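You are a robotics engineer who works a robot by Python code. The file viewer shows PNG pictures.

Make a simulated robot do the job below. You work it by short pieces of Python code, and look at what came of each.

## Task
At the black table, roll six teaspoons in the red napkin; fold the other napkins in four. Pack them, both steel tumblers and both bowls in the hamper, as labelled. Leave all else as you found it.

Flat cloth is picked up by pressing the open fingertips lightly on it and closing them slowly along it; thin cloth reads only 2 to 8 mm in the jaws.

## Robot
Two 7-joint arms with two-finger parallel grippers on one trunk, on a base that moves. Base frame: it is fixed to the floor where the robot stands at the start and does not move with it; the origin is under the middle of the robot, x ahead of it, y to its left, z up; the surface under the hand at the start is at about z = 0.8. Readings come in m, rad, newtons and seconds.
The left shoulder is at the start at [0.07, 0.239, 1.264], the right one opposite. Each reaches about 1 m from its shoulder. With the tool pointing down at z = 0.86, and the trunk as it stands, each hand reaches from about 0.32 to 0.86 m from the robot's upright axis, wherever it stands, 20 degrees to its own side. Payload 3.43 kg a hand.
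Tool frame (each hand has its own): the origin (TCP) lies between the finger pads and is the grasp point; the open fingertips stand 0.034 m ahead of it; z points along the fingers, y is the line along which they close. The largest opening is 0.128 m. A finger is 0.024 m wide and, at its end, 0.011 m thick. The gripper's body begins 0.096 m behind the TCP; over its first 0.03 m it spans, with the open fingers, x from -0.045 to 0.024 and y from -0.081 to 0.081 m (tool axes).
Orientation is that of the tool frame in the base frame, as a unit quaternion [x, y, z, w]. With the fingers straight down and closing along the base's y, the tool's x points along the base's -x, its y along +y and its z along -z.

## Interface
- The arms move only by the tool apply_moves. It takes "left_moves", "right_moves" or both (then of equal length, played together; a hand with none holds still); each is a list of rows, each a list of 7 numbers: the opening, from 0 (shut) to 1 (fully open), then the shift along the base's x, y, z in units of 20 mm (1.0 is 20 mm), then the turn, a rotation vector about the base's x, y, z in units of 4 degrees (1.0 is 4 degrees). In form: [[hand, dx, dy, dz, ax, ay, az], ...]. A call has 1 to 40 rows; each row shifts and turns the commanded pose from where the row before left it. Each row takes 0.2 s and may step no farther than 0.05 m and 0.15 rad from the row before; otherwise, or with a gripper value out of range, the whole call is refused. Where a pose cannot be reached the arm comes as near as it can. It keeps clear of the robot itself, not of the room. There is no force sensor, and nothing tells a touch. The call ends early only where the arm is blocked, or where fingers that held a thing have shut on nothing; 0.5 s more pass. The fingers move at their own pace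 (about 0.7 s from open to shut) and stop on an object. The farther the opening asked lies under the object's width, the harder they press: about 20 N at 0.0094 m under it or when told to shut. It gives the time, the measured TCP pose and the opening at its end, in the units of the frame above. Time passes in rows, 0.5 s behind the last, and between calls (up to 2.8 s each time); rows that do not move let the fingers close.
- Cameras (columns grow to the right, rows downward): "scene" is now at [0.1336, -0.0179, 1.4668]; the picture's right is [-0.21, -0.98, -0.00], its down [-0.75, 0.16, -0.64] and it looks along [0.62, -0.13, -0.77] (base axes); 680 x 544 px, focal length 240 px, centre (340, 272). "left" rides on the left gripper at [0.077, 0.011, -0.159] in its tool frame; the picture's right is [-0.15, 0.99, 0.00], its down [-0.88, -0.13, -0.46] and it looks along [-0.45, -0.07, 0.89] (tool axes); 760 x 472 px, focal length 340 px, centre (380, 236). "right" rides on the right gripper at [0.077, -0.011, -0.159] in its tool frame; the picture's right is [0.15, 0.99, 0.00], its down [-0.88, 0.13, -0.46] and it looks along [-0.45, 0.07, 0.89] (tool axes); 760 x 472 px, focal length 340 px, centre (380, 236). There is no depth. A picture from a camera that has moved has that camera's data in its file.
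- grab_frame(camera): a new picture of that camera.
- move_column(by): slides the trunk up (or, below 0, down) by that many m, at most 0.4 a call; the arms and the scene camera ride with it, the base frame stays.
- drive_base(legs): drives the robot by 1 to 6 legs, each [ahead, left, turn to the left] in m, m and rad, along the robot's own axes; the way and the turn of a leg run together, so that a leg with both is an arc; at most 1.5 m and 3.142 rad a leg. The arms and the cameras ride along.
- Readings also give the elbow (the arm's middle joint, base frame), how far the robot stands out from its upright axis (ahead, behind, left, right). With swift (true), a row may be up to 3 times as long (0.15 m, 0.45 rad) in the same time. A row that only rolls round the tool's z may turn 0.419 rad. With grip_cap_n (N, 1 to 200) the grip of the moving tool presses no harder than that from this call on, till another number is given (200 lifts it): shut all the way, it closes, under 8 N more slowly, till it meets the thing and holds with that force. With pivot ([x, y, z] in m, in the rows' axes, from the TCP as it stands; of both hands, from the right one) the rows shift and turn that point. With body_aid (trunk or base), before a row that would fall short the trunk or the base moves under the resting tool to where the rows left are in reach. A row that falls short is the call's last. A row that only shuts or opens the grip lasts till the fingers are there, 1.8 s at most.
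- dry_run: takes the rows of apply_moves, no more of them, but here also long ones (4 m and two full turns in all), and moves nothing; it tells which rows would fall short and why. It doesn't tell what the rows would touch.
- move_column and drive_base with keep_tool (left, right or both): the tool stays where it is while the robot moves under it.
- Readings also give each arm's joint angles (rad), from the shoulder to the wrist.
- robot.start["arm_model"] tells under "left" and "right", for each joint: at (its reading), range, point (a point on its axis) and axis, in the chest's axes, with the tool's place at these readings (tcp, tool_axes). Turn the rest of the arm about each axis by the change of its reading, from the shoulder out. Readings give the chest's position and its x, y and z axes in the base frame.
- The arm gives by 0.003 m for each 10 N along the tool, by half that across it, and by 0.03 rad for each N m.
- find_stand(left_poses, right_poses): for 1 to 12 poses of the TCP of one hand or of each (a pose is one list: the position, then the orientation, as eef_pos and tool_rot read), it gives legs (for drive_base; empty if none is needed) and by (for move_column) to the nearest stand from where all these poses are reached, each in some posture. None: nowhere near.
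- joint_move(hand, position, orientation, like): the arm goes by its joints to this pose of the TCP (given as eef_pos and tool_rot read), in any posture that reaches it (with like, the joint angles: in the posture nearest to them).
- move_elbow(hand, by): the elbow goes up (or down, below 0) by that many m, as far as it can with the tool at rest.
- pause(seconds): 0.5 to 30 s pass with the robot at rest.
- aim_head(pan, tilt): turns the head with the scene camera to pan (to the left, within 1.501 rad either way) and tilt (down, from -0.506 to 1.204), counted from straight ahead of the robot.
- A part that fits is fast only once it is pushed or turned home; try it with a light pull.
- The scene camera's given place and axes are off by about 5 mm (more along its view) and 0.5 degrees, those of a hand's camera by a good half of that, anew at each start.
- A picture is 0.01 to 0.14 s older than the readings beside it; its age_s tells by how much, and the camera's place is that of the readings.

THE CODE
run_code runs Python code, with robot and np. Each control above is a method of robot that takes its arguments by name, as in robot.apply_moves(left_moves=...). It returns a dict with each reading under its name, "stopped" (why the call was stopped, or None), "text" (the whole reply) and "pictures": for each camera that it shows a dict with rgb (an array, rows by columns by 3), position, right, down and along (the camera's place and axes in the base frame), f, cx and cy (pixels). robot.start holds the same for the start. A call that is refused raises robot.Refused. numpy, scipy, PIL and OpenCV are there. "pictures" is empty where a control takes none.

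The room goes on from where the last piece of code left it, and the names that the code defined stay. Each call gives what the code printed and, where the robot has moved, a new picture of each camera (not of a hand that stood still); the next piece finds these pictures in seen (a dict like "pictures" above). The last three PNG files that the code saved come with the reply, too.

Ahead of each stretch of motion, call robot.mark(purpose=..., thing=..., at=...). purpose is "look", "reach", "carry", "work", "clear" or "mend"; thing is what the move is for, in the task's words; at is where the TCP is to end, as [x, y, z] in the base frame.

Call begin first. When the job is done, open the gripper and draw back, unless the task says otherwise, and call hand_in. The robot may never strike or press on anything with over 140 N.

Request:
begin()

```text
The code runs in /workdir/runs/start0.
time_s: 0.0
left_eef_pos: [0.7153, 0.1062, 1.029]
left_tool_rot: [0.0, 1.0, 0.0, 0.0]
left_opening: 0.128
left_joint angles: [1.216, 0.227, -0.864, 1.288, 1.009, -2.016, 0.801]
left_elbow: [0.474, 0.312, 1.138]
right_eef_pos: [0.4407, -0.2821, 1.0221]
right_tool_rot: [0.001, 1.0, 0.0, -0.001]
right_opening: 0.128
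right_joint angles: [0.956, 0.909, -0.796, 2.34, -1.665, 2.009, -1.874]
right_elbow: [0.313, -0.563, 1.121]
trunk travel left (down, up): [-0.744, 0.196]
robot x, y, heading: [-0.0018, 0.0027, 0.004]
stands out: [0.77, 0.3, 0.4, 0.65]
chest position: [0.0054, -0.0013, 1.2639]
chest axes: [[1.0, 0.0, -0.0043], [0.0, 1.0, 0.001], [0.0043, -0.001, 1.0]]
head pan, tilt: [-0.209, 0.876]
at 0 s; pictures: scene, right, left
```

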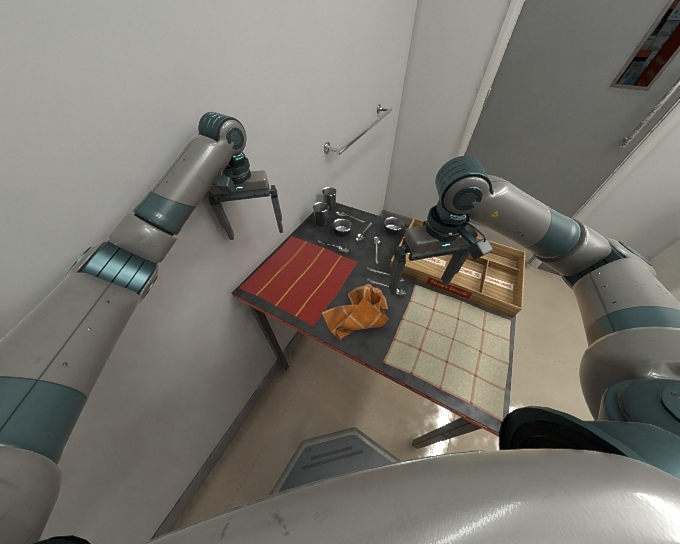

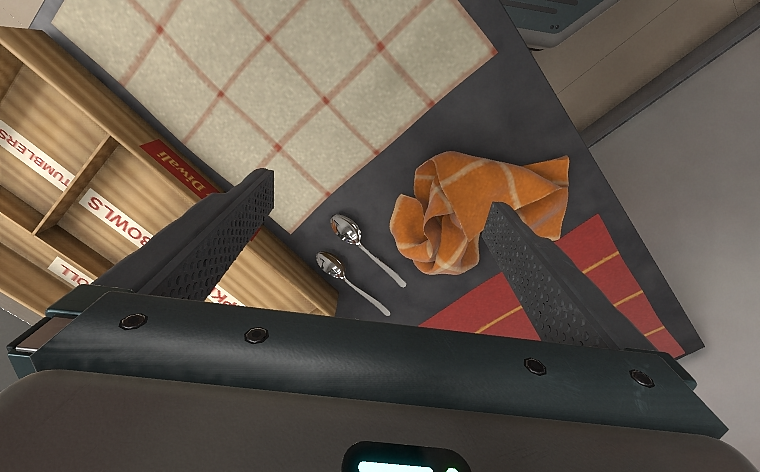

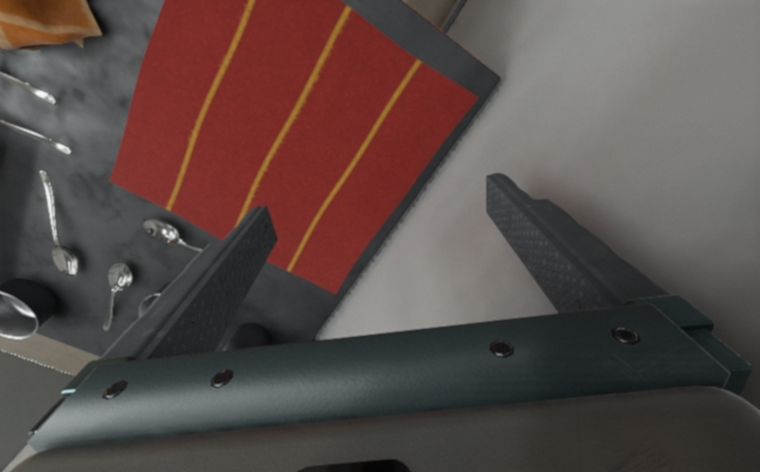

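```python
import numpy as np, cv2
from PIL import Image
st=robot.start
print(st.keys())
for k,v in st['pictures'].items():
    print(k,{kk:(vv if kk!='rgb' else vv.shape) for kk,vv in v.items()})
print(st['arm_model'])
def save(img,name,scale=1,crop=None):
    a=img
    if crop: a=a[crop[1]:crop[3],crop[0]:crop[2]]
    a=cv2.resize(a,None,fx=scale,fy=scale,interpolation=cv2.INTER_CUBIC)
    Image.fromarray(a).save(name)
save(st['pictures']['scene']['rgb'],'s.png',4,(220,170,540,440))
save(st['pictures']['right']['rgb'],'r.png',2)
save(st['pictures']['left']['rgb'],'l.png',2)
```

```text
dict_keys(['stopped', 'text', 'time_s', 'left_eef_pos', 'left_tool_rot', 'left_opening', 'left_joint angles', 'left_elbow', 'right_eef_pos', 'right_tool_rot', 'right_opening', 'right_joint angles', 'right_elbow', 'trunk travel left (down, up)', 'robot x, y, heading', 'stands out', 'chest position', 'chest axes', 'head pan, tilt', 'pictures', 'arm_model'])
scene {'position': array([ 0.1336, -0.0179,  1.4668]), 'right': array([-2.073e-01, -9.783e-01, -1.000e-04]), 'down': array([-0.7547,  0.16  , -0.6363]), 'along': array([ 0.6225, -0.1318, -0.7714]), 'f': 240.3, 'cx': 340.0, 'cy': 272.0, 'age_s': 0.04, 'rgb': (544, 680, 3)}
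right {'position': array([ 0.364 , -0.2938,  1.1816]), 'right': array([-1.445e-01,  9.895e-01, -3.000e-04]), 'down': array([0.8816, 0.129 , 0.454 ]), 'along': array([ 0.4494,  0.0654, -0.891 ]), 'f': 340.3, 'cx': 380.0, 'cy': 236.0, 'age_s': 0.036, 'rgb': (472, 760, 3)}
left {'position': array([0.6383, 0.1166, 1.1883]), 'right': array([ 0.1473,  0.9891, -0.0012]), 'down': array([ 0.8801, -0.1305,  0.4565]), 'along': array([ 0.4514, -0.0682, -0.8897]), 'f': 340.3, 'cx': 380.0, 'cy': 236.0, 'age_s': 0.024, 'rgb': (472, 760, 3)}
{'left': {'at': [1.21702, 0.22759, -0.86359, 1.28858, 1.00915, -2.01551, 0.8018], 'range': [[-1.15192, 2.96706], [-0.40143, 2.56563], [-2.56563, 2.56563], [0.03491, 2.51327], [-2.86234, 2.86234], [-2.00713, 2.00713], [-3.00197, 3.00197]], 'point': [[0.0646, 0.1646, 0.0005], [0.0646, 0.2407, 0.0004], [0.1822, 0.2697, -0.0425], [0.4692, 0.3131, -0.1246], [0.5616, 0.2571, -0.0929], [0.7043, 0.1088, 0.0072], [0.7048, 0.1087, -0.0478]], 'axis': [[0.0, -1.0, 0.001], [0.3424, 0.001, 0.9395], [-0.9153, -0.2254, 0.3338], [-0.1225, -0.6338, -0.7638], [-0.6235, 0.6479, -0.4376], [-0.7188, -0.6952, -0.0051], [-0.0094, 0.0023, 1.0]], 'slides': [False, False, False, False, False, False, False], 'tcp': [0.7065, 0.1083, -0.2287], 'tool_axes': [[-1.0, 0.0003, -0.0094], [0.0003, 1.0, -0.0023], [0.0094, -0.0023, -1.0]]}, 'right': {'at': [0.95592, 0.90967, -0.79517, 2.34118, -1.66504, 2.00835, -1.87466], 'range': [[-1.15192, 2.96706], [-0.40143, 2.56563], [-2.56563, 2.56563], [0.03491, 2.51327], [-2.86234, 2.86234], [-2.00713, 2.00713], [-3.00197, 3.00197]], 'point': [[0.0646, -0.162, 0.0008], [0.0646, -0.2382, 0.0009], [0.1292, -0.3396, -0.0443], [0.3083, -0.5621, -0.1414], [0.3687, -0.4775, -0.0983], [0.4303, -0.2796, -0.0012], [0.4307, -0.2797, -0.0562]], 'axis': [[0.0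, -1.0, 0.001], [-0.5733, -0.0008, -0.8193], [0.5031, -0.7897, -0.3512], [-0.0434, -0.429, 0.9023], [0.2691, 0.8647, 0.4241], [-0.9538, 0.3004, -0.0073], [0.0071, -0.0018, -1.0]], 'slides': [False, False, False, False, False, False, False], 'tcp': [0.4319, -0.28, -0.2372], 'tool_axes': [[-1.0, 0.0013, -0.0071], [0.0013, 1.0, -0.0018], [0.0071, -0.0018, -1.0]]}}
at 0 s; pictures: s.png, r.png, l.png
```

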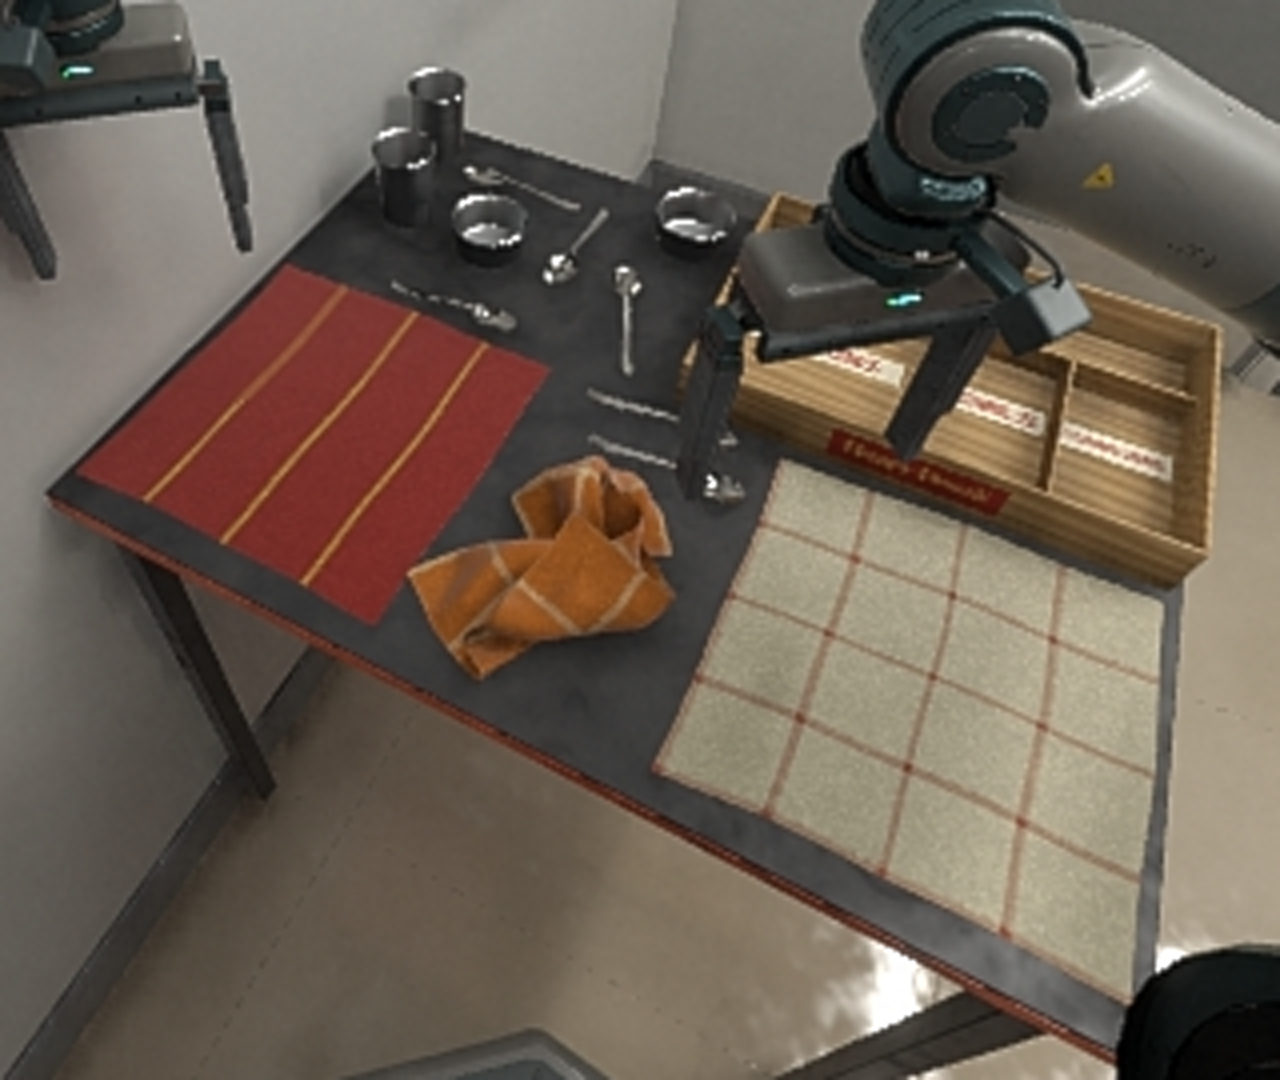

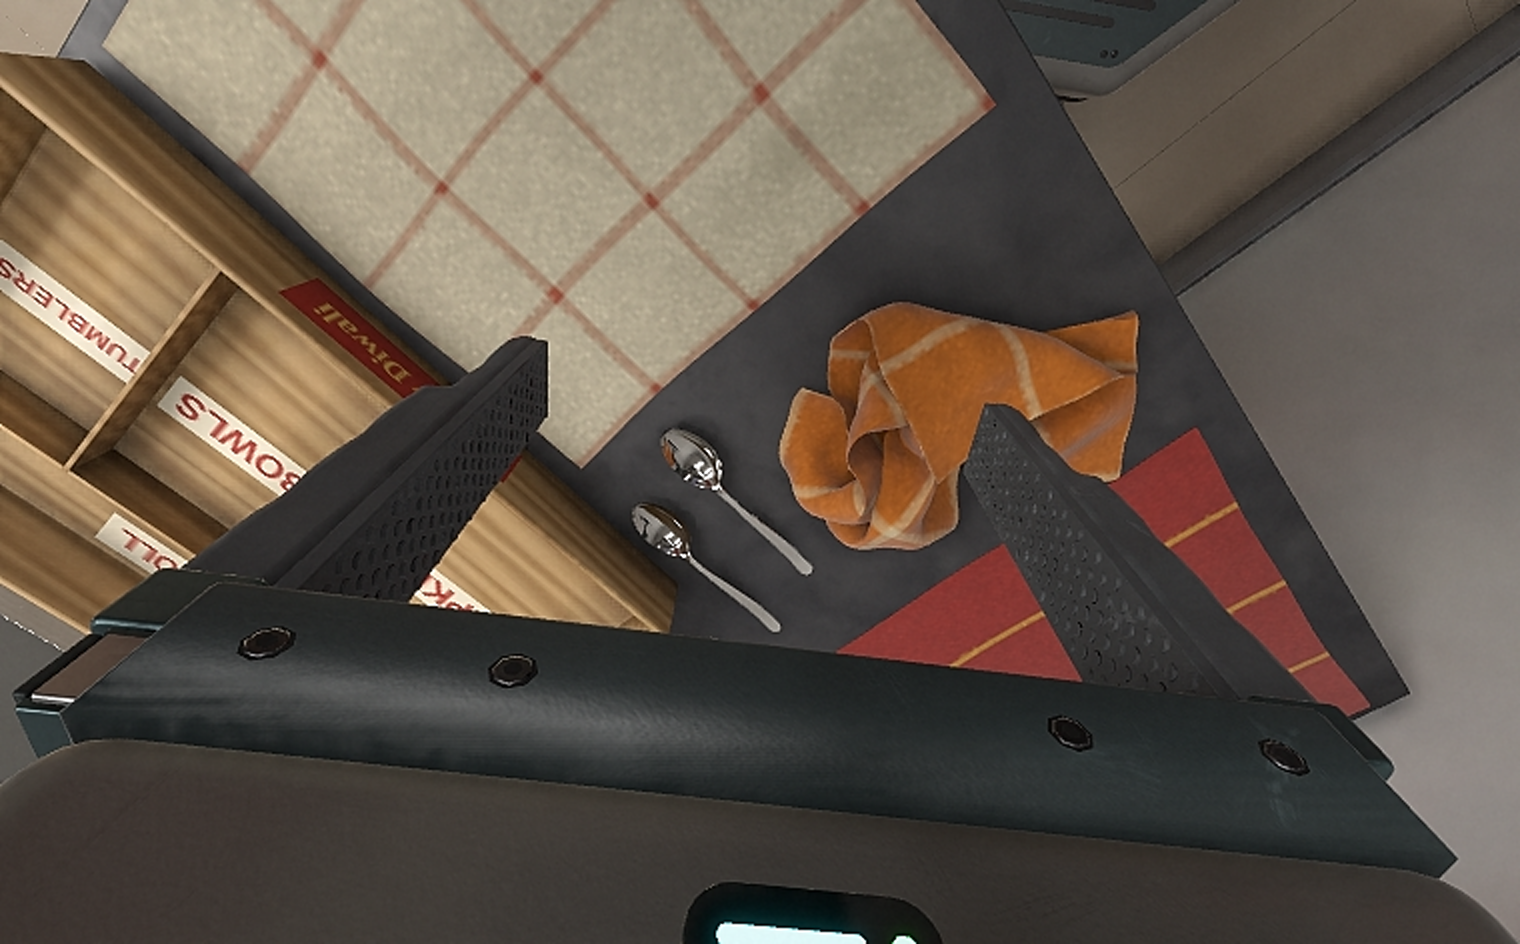

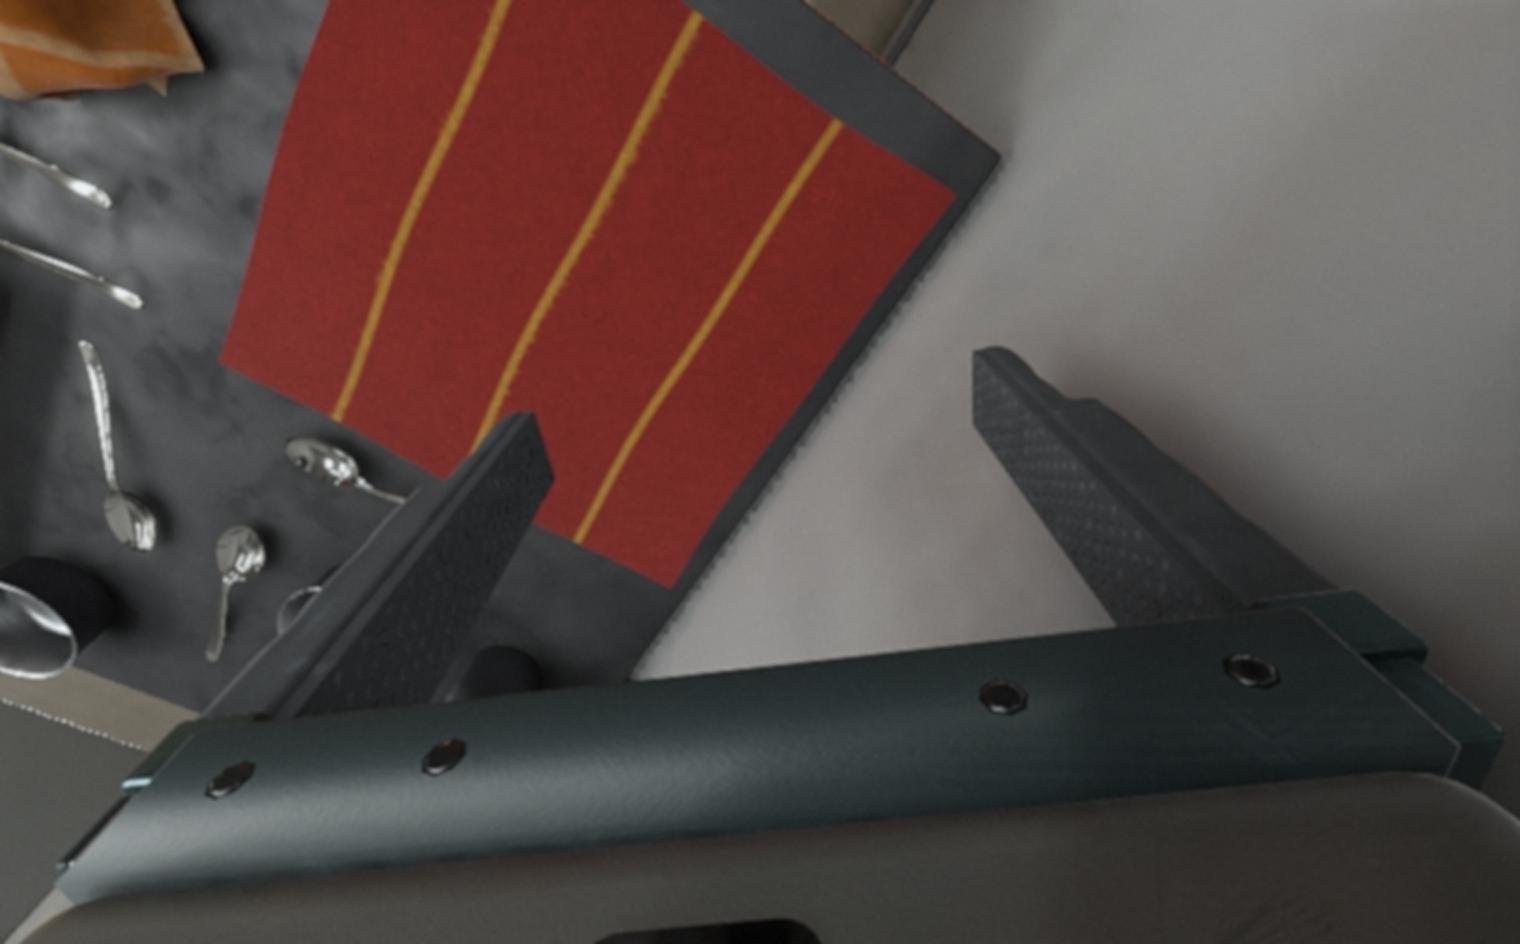

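```python
def ray(c,u,v):
    d=np.array(c['along'])+np.array(c['right'])*(u-c['cx'])/c['f']+np.array(c['down'])*(v-c['cy'])/c['f']
    return np.array(c['position']),d/np.linalg.norm(d)
def onz(c,u,v,z):
    p,d=ray(c,u,v); return p+d*(z-p[2])/d[2]
def proj(c,P):
    P=np.asarray(P,float)-np.array(c['position'])
    z=P@np.array(c['along'])
    return np.stack([c['cx']+c['f']*(P@np.array(c['right']))/z, c['cy']+c['f']*(P@np.array(c['down']))/z],-1)
def tri(*obs):
    A=np.zeros((3,3));b=np.zeros(3);rs=[]
    for c,u,v in obs:
        p,d=ray(c,u,v);M=np.eye(3)-np.outer(d,d);A+=M;b+=M@p;rs.append((p,M))
    X=np.linalg.solve(A,b)
    return X,[round(float(np.linalg.norm(M@(X-p))),4) for p,M in rs]
P0=st['pictures'];S,R,L=P0['scene'],P0['right'],P0['left']
def sc(x,y): return (220+(x+.5)/4-.5,170+(y+.5)/4-.5)
def h(x,y): return ((x+.5)/2-.5,(y+.5)/2-.5)
np.set_printoptions(precision=4,suppress=True)
print('chk NL',tri((S,*sc(653,770)),(R,*h(996,104))))
print('chk FL',tri((S,*sc(779,460)),(R,*h(582,467))))
print('chk FR',tri((S,*sc(1163,600)),(R,*h(102,45))))
print('red NR',tri((S,*sc(376,625)),(R,*h(1198,428))))
print('red NL',tri((S,*sc(77,472)),(R,*h(1370,706)),(L,*h(956,194))))
print('red FR',tri((S,*sc(550,369)),(L,*h(220,360))))
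print('red FL',tri((S,*sc(288,265)),(L,*h(673,588))))
print('tab NL',tri((S,*sc(48,493)),(R,*h(1410,692)),(L,*h(1001,157))))
```

```text
chk NL (array([ 0.336 , -0.1804,  0.7963]), [0.0019, 0.0019])
chk FL (array([ 0.5785, -0.3819,  0.7791]), [0.0015, 0.0015])
chk FR (array([ 0.3756, -0.608 ,  0.8007]), [0.0008, 0.0008])
red NR (array([ 0.4844, -0.0088,  0.8003]), [0.0033, 0.0033])
red NL (array([0.6838, 0.2188, 0.7984]), [0.0061, 0.0041, 0.0055])
red FR (array([ 0.7096, -0.2081,  0.8038]), [0.0063, 0.0063])
red FL (array([0.9111, 0.0181, 0.7984]), [0.0073, 0.0073])
tab NL (array([0.6687, 0.2433, 0.7956]), [0.006, 0.0046, 0.006])
at 0 s; pictures: none, as the robot has not moved
```

```python
ZT=0.8
for nm,(u,v) in dict(NL=(48,493),N2=(1110,1060),FL=(450,128),FLb=(640,180),R1=(1185,585),R2=(1160,950)).items():
    print(nm,onz(S,*sc(u,v),ZT))
def ortho(c,x0,x1,y0,y1,z=0.8,res=0.001,T=None,grid=0.05):
    # image: up = +x, left = +y  (in frame T: 4x4 frame->base)
    xs=np.arange(x1,x0,-res);ys=np.arange(y1,y0,-res)
    X,Y=np.meshgrid(xs,ys,indexing='ij')
    P=np.stack([X,Y,np.full_like(X,z)],-1)
    if T is not None: P=P@T[:3,:3].T+T[:3,3]
    uv=proj(c,P).astype(np.float32)
    im=cv2.remap(c['rgb'],uv[...,0],uv[...,1],cv2.INTER_CUBIC)
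    im=np.ascontiguousarray(im)
    if grid:
        ov=im.copy()
        for x in np.arange(np.ceil(x0/grid)*grid,x1,grid):
            r=int(round((x1-x)/res));cv2.line(ov,(0,r),(im.shape[1],r),(0,255,255),1)
        for y in np.arange(np.ceil(y0/grid)*grid,y1,grid):
            r=int(round((y1-y)/res));cv2.line(ov,(r,0),(r,im.shape[0]),(0,255,255),1)
        im=cv2.addWeighted(ov,0.25,im,0.75,0)
        for x in np.arange(np.ceil(x0/grid)*grid,x1,grid):
            r=int(round((x1-x)/res));cv2.putText(im,'%.2f'%x,(0,r+4),0,0.4,(255,255,0),1)
        for y in np.arange(np.ceil(y0/grid)*grid,y1,grid):
            r=int(round((y1-y)/res));cv2.putText(im,'%.2f'%y,(r-16,12),0,0.4,(255,255,0),1)
    return im
Image.fromarray(ortho(S,0.0,1.2,-0.9,0.35)).save('o.png')
```

```text
NL [0.6583 0.2429 0.8   ]
N2 [ 0.1204 -0.3858  0.8   ]
FL [ 1.1027 -0.185   0.8   ]
FLb [ 0.9608 -0.3745  0.8   ]
R1 [ 0.3837 -0.6328  0.8   ]
R2 [ 0.1642 -0.4504  0.8   ]
at 0 s; pictures: o.png
```

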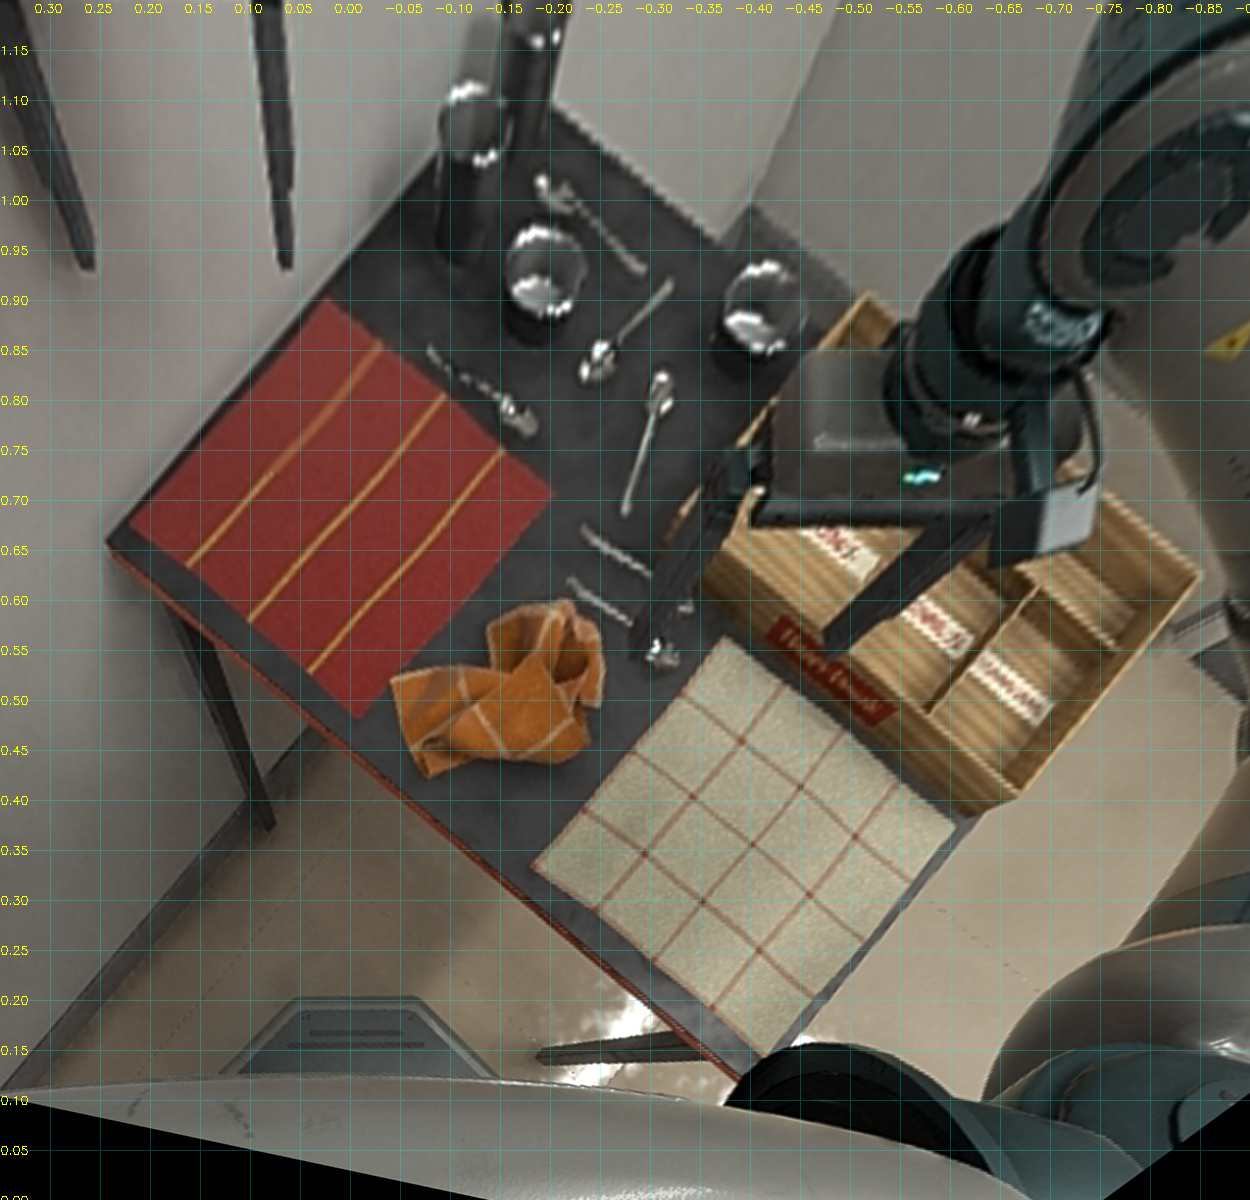

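```python
save(S['rgb'],'s.png',2)
save(S['rgb'],'s2.png',4,(130,290,450,544))
save(S['rgb'],'s3.png',8,(385,200,545,330))
```

```text
at 0 s; pictures: s.png, s2.png, s3.png
```

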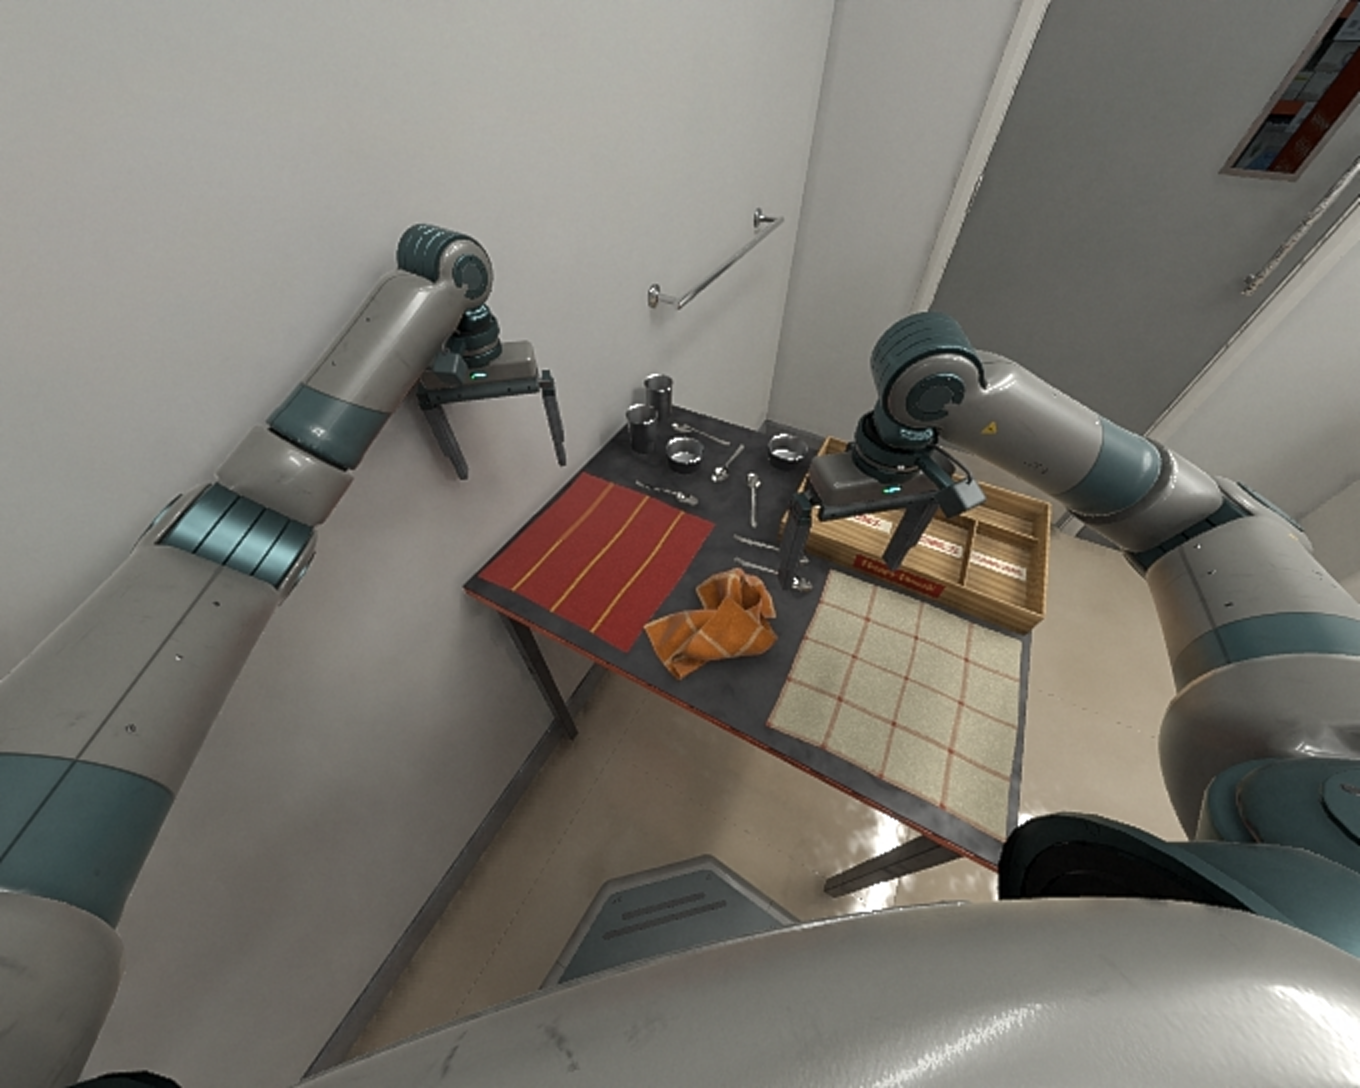

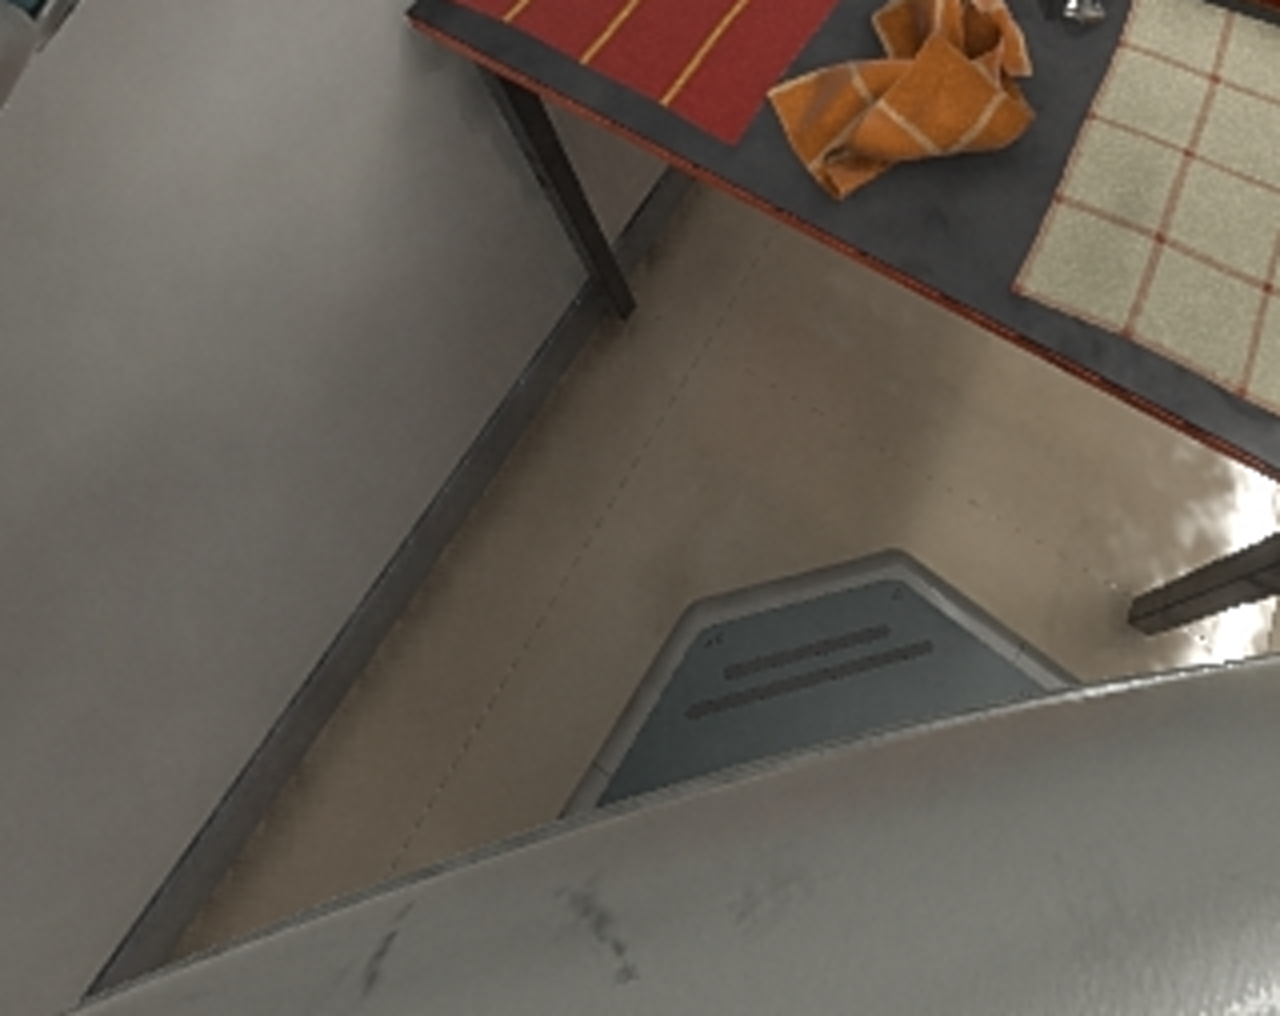

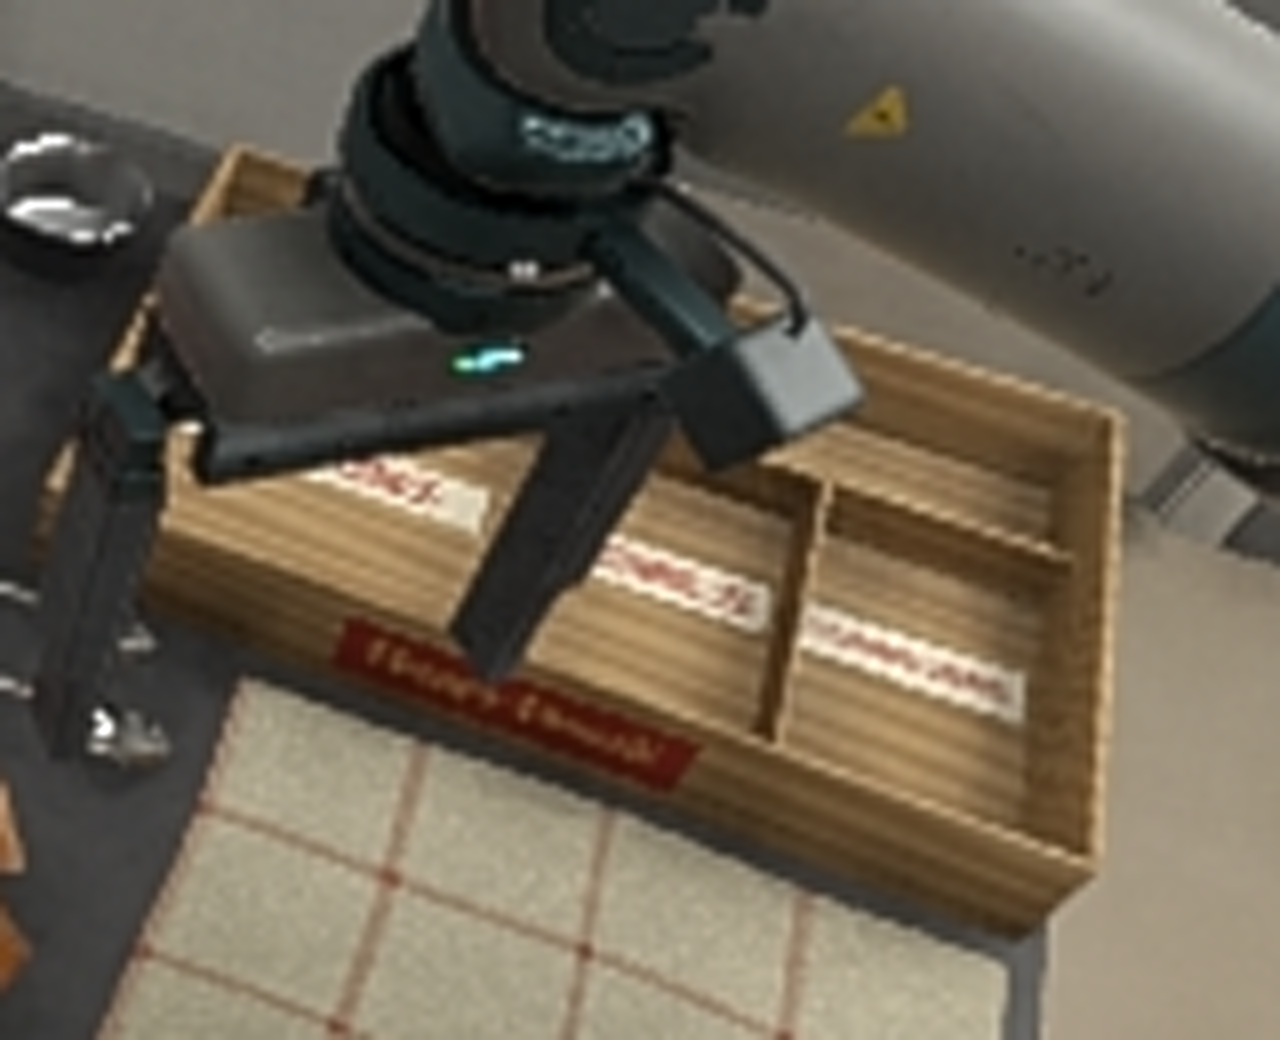

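```python
def s2(x,y): return (130+(x+.5)/4-.5,290+(y+.5)/4-.5)
w1=onz(S,*s2(170,958),0);w2=onz(S,*s2(560,365),0);w3=onz(S,*h(766,428),0)
print(w1,w2,w3,np.degrees(np.arctan2(*(w2-w1)[1::-1])),np.degrees(np.arctan2(*(w3-w1)[1::-1])))
print('legs',onz(S,*s2(625,318),0),onz(S,*s2(1135,625),0))
# table edge from hand cams
for c,pts in ((R,[(1000,0),(1410,692),(85,0),(57,55)]),(L,[(1001,157),(805,0),(632,680),(0,668),(190,715)])):
    print([onz(c,*h(*p),0.8)[:2] for p in pts])
th=np.radians(-41)
def Tz(th,o):
    T=np.eye(4);T[:2,:2]=[[np.cos(th),-np.sin(th)],[np.sin(th),np.cos(th)]];T[:2,3]=o[:2];return T
TT=Tz(th,[0.664,0.238])
Ti=np.linalg.inv(TT)
def tb(P): return (Ti@np.r_[P,1])[:3]
for p in (w1,w2,w3,onz(S,*s2(625,318),0),onz(S,*s2(1135,625),0),np.zeros(3),st['left_eef_pos'],st['left_elbow'],st['right_eef_pos']): print(tb(p))
Image.fromarray(ortho(S,-0.1,0.8,-1.0,0.1,T=TT)).save('o.png')
Image.fromarray(ortho(R,-0.1,0.8,-1.0,0.1,T=TT)).save('o2.png')
Image.fromarray(ortho(L,-0.1,0.8,-1.0,0.1,T=TT)).save('o3.png')
```

```text
[0.093  0.7122 0.    ] [0.606  0.2966 0.    ] [ 1.9602 -0.837   0.    ] -39.01339944154452 -39.681479693730246
legs [0.6529 0.2006 0.    ] [ 0.1492 -0.3927  0.    ]
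[array([ 0.2965, -0.1913]), array([0.6692, 0.2448]), array([ 0.3579, -0.6122]), array([ 0.3829, -0.6321])]
[array([0.6719, 0.2371]), array([0.59  , 0.1446]), array([ 0.9964, -0.0359]), array([ 0.915 , -0.5043]), array([ 0.9814, -0.3882])]
[-0.7421 -0.0167  0.    ]
[-0.0822  0.0062  0.    ]
[1.6835 0.0391 0.    ]
[ 0.0162 -0.0355  0.    ]
[ 0.0253 -0.8137  0.    ]
[-0.345  -0.6152  0.    ]
[ 0.1252 -0.0658  1.029 ]
[-0.1919 -0.0688  1.138 ]
[ 0.1727 -0.539   1.0221]
at 0 s; pictures: o.png, o2.png, o3.png
```

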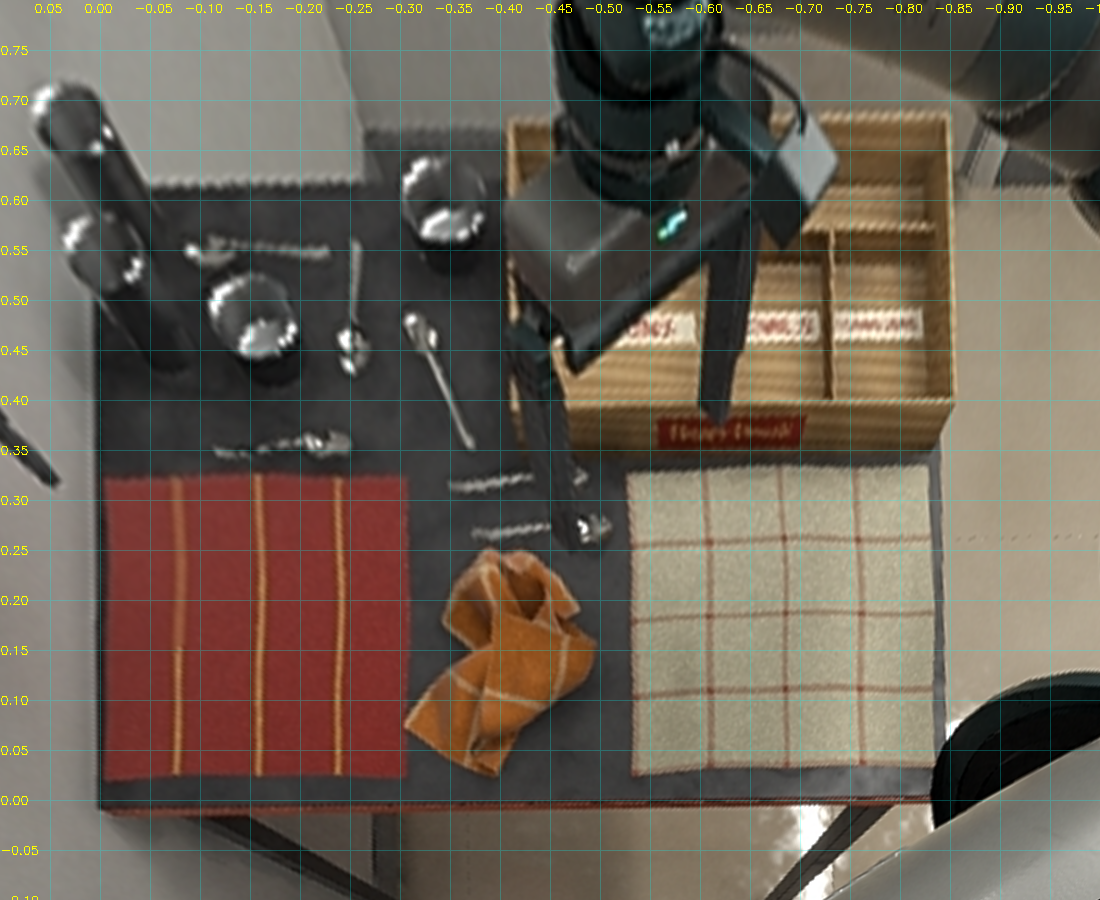

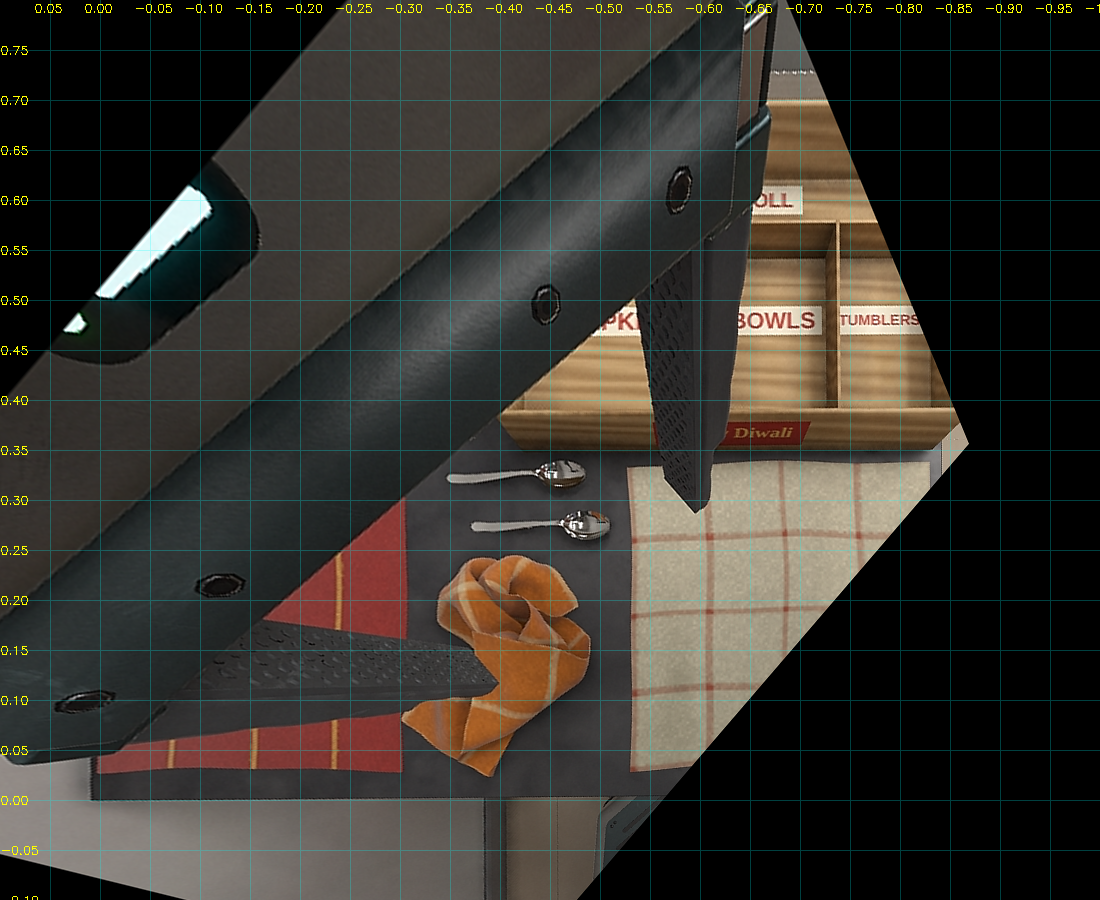

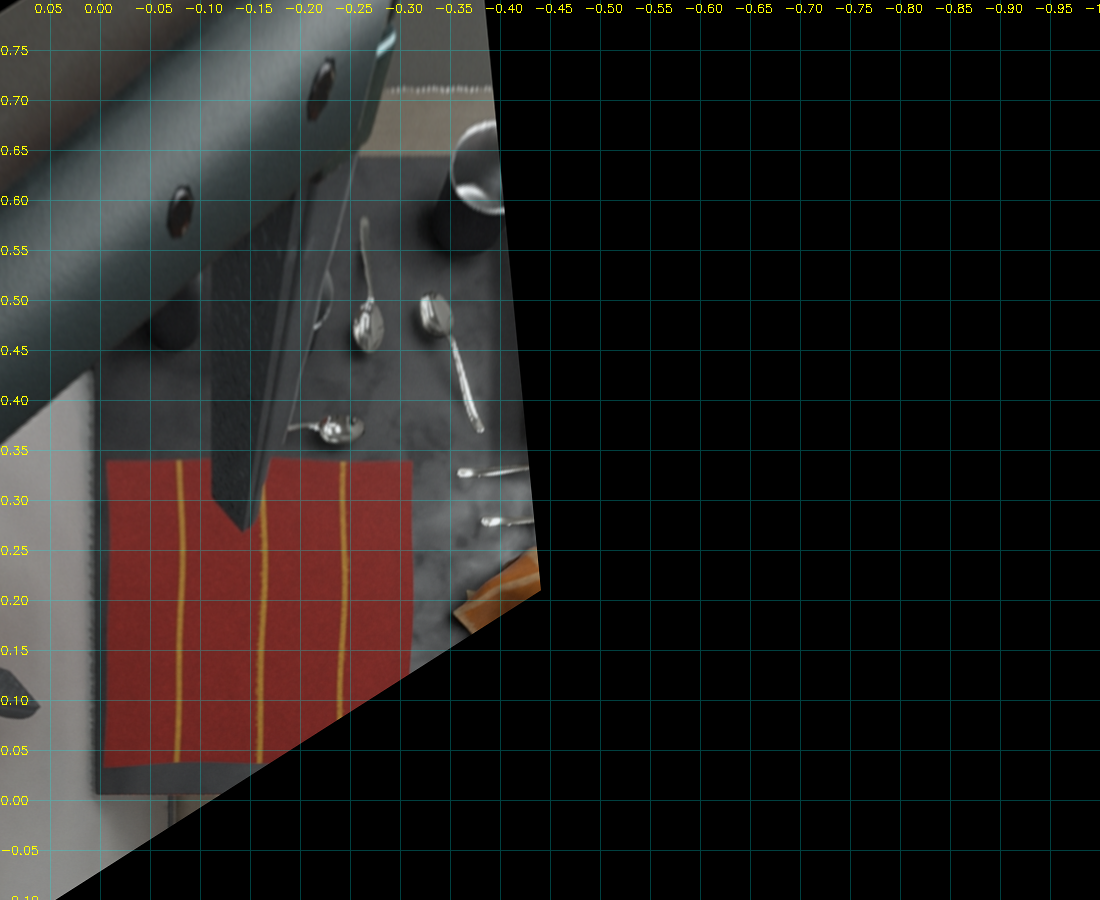

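```python
print([m for m in dir(robot) if not m.startswith('_')])
r=robot.dry_run(left_moves=[[1,-2,-2,-2,0,0,0]]*3)
print(r)
from scipy.spatial.transform import Rotation as Rot, Slerp
def bs(P): return (TT@np.r_[P,1])[:3]
qd=Rot.from_quat([0,1,0,0])
r=robot.find_stand(right_poses=[list(bs([0.553,-0.17,0.835]))+list((Rot.from_euler('z',-41+90,degrees=True)*qd).as_quat()),list(bs([0.05,-0.155,0.835]))+list((Rot.from_euler('z',-41+90,degrees=True)*qd).as_quat())])
print(r)
```

```text
['Refused', 'start']
{'stopped': None, 'text': 'every row is in reach', 'every row is in reach': '', 'pictures': {}}
{'stopped': None, 'text': 'legs: [[0.3, 0.0, 0.0]]\nby: -0.1', 'legs': [[0.3, 0.0, 0.0]], 'by': -0.1, 'pictures': {}}
at 0 s; pictures: scene
```

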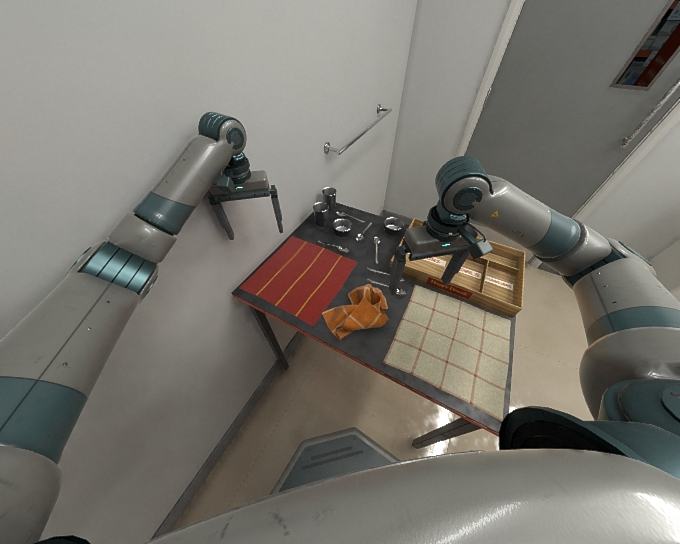

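```python
from scipy.optimize import least_squares
AM=st['arm_model']
def fk(hand,q):
    m=AM[hand];Rm=np.eye(3);t=np.zeros(3);pts=[];axs=[]
    for i in range(7):
        p=np.array(m['point'][i]);a=np.array(m['axis'][i]);a=a/np.linalg.norm(a)
        pts.append(Rm@p+t);axs.append(Rm@a)
        Ri=Rot.from_rotvec(a*(q[i]-m['at'][i])).as_matrix()
        t=t+Rm@(p-Ri@p);Rm=Rm@Ri
    return Rm@np.array(m['tcp'])+t,Rm@np.array(m['tool_axes']).T,np.array(pts),np.array(axs)
for hd in ('left','right'):
    p,Rr,pts,axs=fk(hd,st[hd+'_joint angles']);print(p,pts[3],np.linalg.norm(pts[3]-pts[1]),np.linalg.norm(pts[5]-pts[3]),np.linalg.norm(p-pts[5]))
    p,Rr,pts,axs=fk(hd,np.zeros(7));print('zero',p,'\n',pts,'\n',axs,'\n',Rr)
def crop(c,u,v,r=20,s=12):
    M=np.array([[s,0,-(u-r)*s],[0,s,-(v-r)*s]],float)
    return cv2.warpAffine(c['rgb'],M,(2*r*s,2*r*s),flags=cv2.INTER_CUBIC)
```

```text
[ 0.7061  0.1081 -0.2295] [ 0.4691  0.3128 -0.125 ] 0.4296136864426412 0.33820369674923245 0.23591078822212036
zero [ 0.0687  0.2398 -1.0005] 
 [[ 0.0646  0.1646  0.0005]
 [ 0.0646  0.2407  0.0004]
 [ 0.0651  0.2406 -0.1281]
 [ 0.0991  0.2403 -0.4278]
 [ 0.0669  0.2402 -0.5357]
 [ 0.0678  0.24   -0.7646]
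 [ 0.068   0.24   -0.8196]] 
 [[ 0.     -1.      0.001 ]
 [ 1.      0.0001  0.0043]
 [-0.0043  0.0009  1.    ]
 [ 0.0001 -1.      0.0009]
 [-0.0042  0.0009  1.    ]
 [ 0.0001 -1.      0.0009]
 [-0.0042  0.0009  1.    ]] 
 [[-1.     -0.0001  0.0042]
 [-0.0001  1.     -0.0009]
 [-0.0042 -0.0009 -1.    ]]
[ 0.432  -0.28   -0.2375] [ 0.3085 -0.5619 -0.1415] 0.4295930575934516 0.33815128284324036 0.23600576264195666
zero [ 0.0688 -0.2391 -1.    ] 
 [[ 0.0646 -0.162   0.0008]
 [ 0.0646 -0.2382  0.0009]
 [ 0.0651 -0.2383 -0.1276]
 [ 0.0991 -0.2386 -0.4273]
 [ 0.0669 -0.2387 -0.5351]
 [ 0.0679 -0.2389 -0.764 ]
 [ 0.0681 -0.239  -0.819 ]] 
 [[ 0.     -1.      0.001 ]
 [-1.      0.     -0.0043]
 [ 0.0044 -0.001  -1.    ]
 [ 0.0001 -1.      0.001 ]
 [ 0.0044 -0.001  -1.    ]
 [ 0.     -1.      0.001 ]
 [ 0.0044 -0.001  -1.    ]] 
 [[-1.      0.      0.0044]
 [ 0.      1.     -0.001 ]
 [-0.0044 -0.001  -1.    ]]
at 0 s; pictures: none, as the robot has not moved
```

```python
def patch(c,u,v,z,r=0.025,res=0.0005):
    return ortho(c,u-r,u+r,v-r,v+r,z=z,res=res,T=TT,grid=0)
def match(c1,c2,u,v,z=0.8,r=0.022,sr=0.025,res=0.0005,blur=3):
    a=cv2.GaussianBlur(patch(c1,u,v,z,r,res).astype(np.float32),(0,0),blur)
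    b=cv2.GaussianBlur(patch(c2,u,v,z,r+sr,res).astype(np.float32),(0,0),blur)
    m=cv2.matchTemplate(b,a,cv2.TM_CCOEFF_NORMED)
    _,mx,_,loc=cv2.minMaxLoc(m)
    du=-(loc[1]*res-sr);dv=-(loc[0]*res-sr)
    return proj(c1,bs([u,v,z])),proj(c2,bs([u+du,v+dv,z])),mx,du,dv
obs=[]
for u,v in [(0.11,-0.61),(0.185,-0.61),(0.26,-0.61),(0.11,-0.685),(0.19,-0.685),(0.26,-0.685),(0.26,-0.76),(0.03,-0.533),(0.11,-0.533),(0.185,-0.53),(0.26,-0.53),(0.333,-0.83),(0.335,-0.76),(0.335,-0.685),(0.025,-0.305),(0.025,-0.238),(0.025,-0.16)]:
    a,b,mx,du,dv=match(S,R,u,v);print('SR',u,v,round(mx,2),round(du,4),round(dv,4))
    if mx>0.75: obs.append((('scene',a),('right',b),(u,v)))
for u,v in [(0.025,-0.005),(0.025,-0.078),(0.025,-0.16),(0.322,-0.005),(0.322,-0.078),(0.322,-0.24),(0.322,-0.308)]:
    a,b,mx,du,dv=match(S,L,u,v);print('SL',u,v,round(mx,2),round(du,4),round(dv,4))
    if mx>0.75: obs.append((('scene',a),('left',b),(u,v)))
```

```text
SR 0.11 -0.61 0.96 0.004 0.001
SR 0.185 -0.61 0.98 0.0045 -0.0
SR 0.26 -0.61 0.97 0.005 -0.0005
SR 0.11 -0.685 0.21 -0.0235 0.025
SR 0.19 -0.685 0.98 0.004 -0.0
SR 0.26 -0.685 0.98 0.0045 -0.0005
SR 0.26 -0.76 0.49 0.005 0.025
SR 0.03 -0.533 1.0 0.0035 0.0015
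SR 0.11 -0.533 1.0 0.0045 0.001
SR 0.185 -0.53 1.0 0.005 0.0005
SR 0.26 -0.53 0.99 0.006 -0.0005
SR 0.333 -0.83 0.65 0.001 0.0225
SR 0.335 -0.76 0.99 0.0045 -0.0015
SR 0.335 -0.685 0.99 0.0045 -0.0015
SR 0.025 -0.305 0.96 0.0055 0.0035
SR 0.025 -0.238 0.96 0.006 0.004
SR 0.025 -0.16 0.95 0.007 0.0045
SL 0.025 -0.005 0.95 0.013 0.0045
SL 0.025 -0.078 0.9 0.0125 -0.0005
SL 0.025 -0.16 0.7 0.0125 -0.001
SL 0.322 -0.005 0.96 0.02 0.003
SL 0.322 -0.078 0.91 0.018 -0.002
SL 0.322 -0.24 0.84 0.015 -0.005
SL 0.322 -0.308 0.84 0.0165 -0.0045
at 0 s; pictures: none, as the robot has not moved
```

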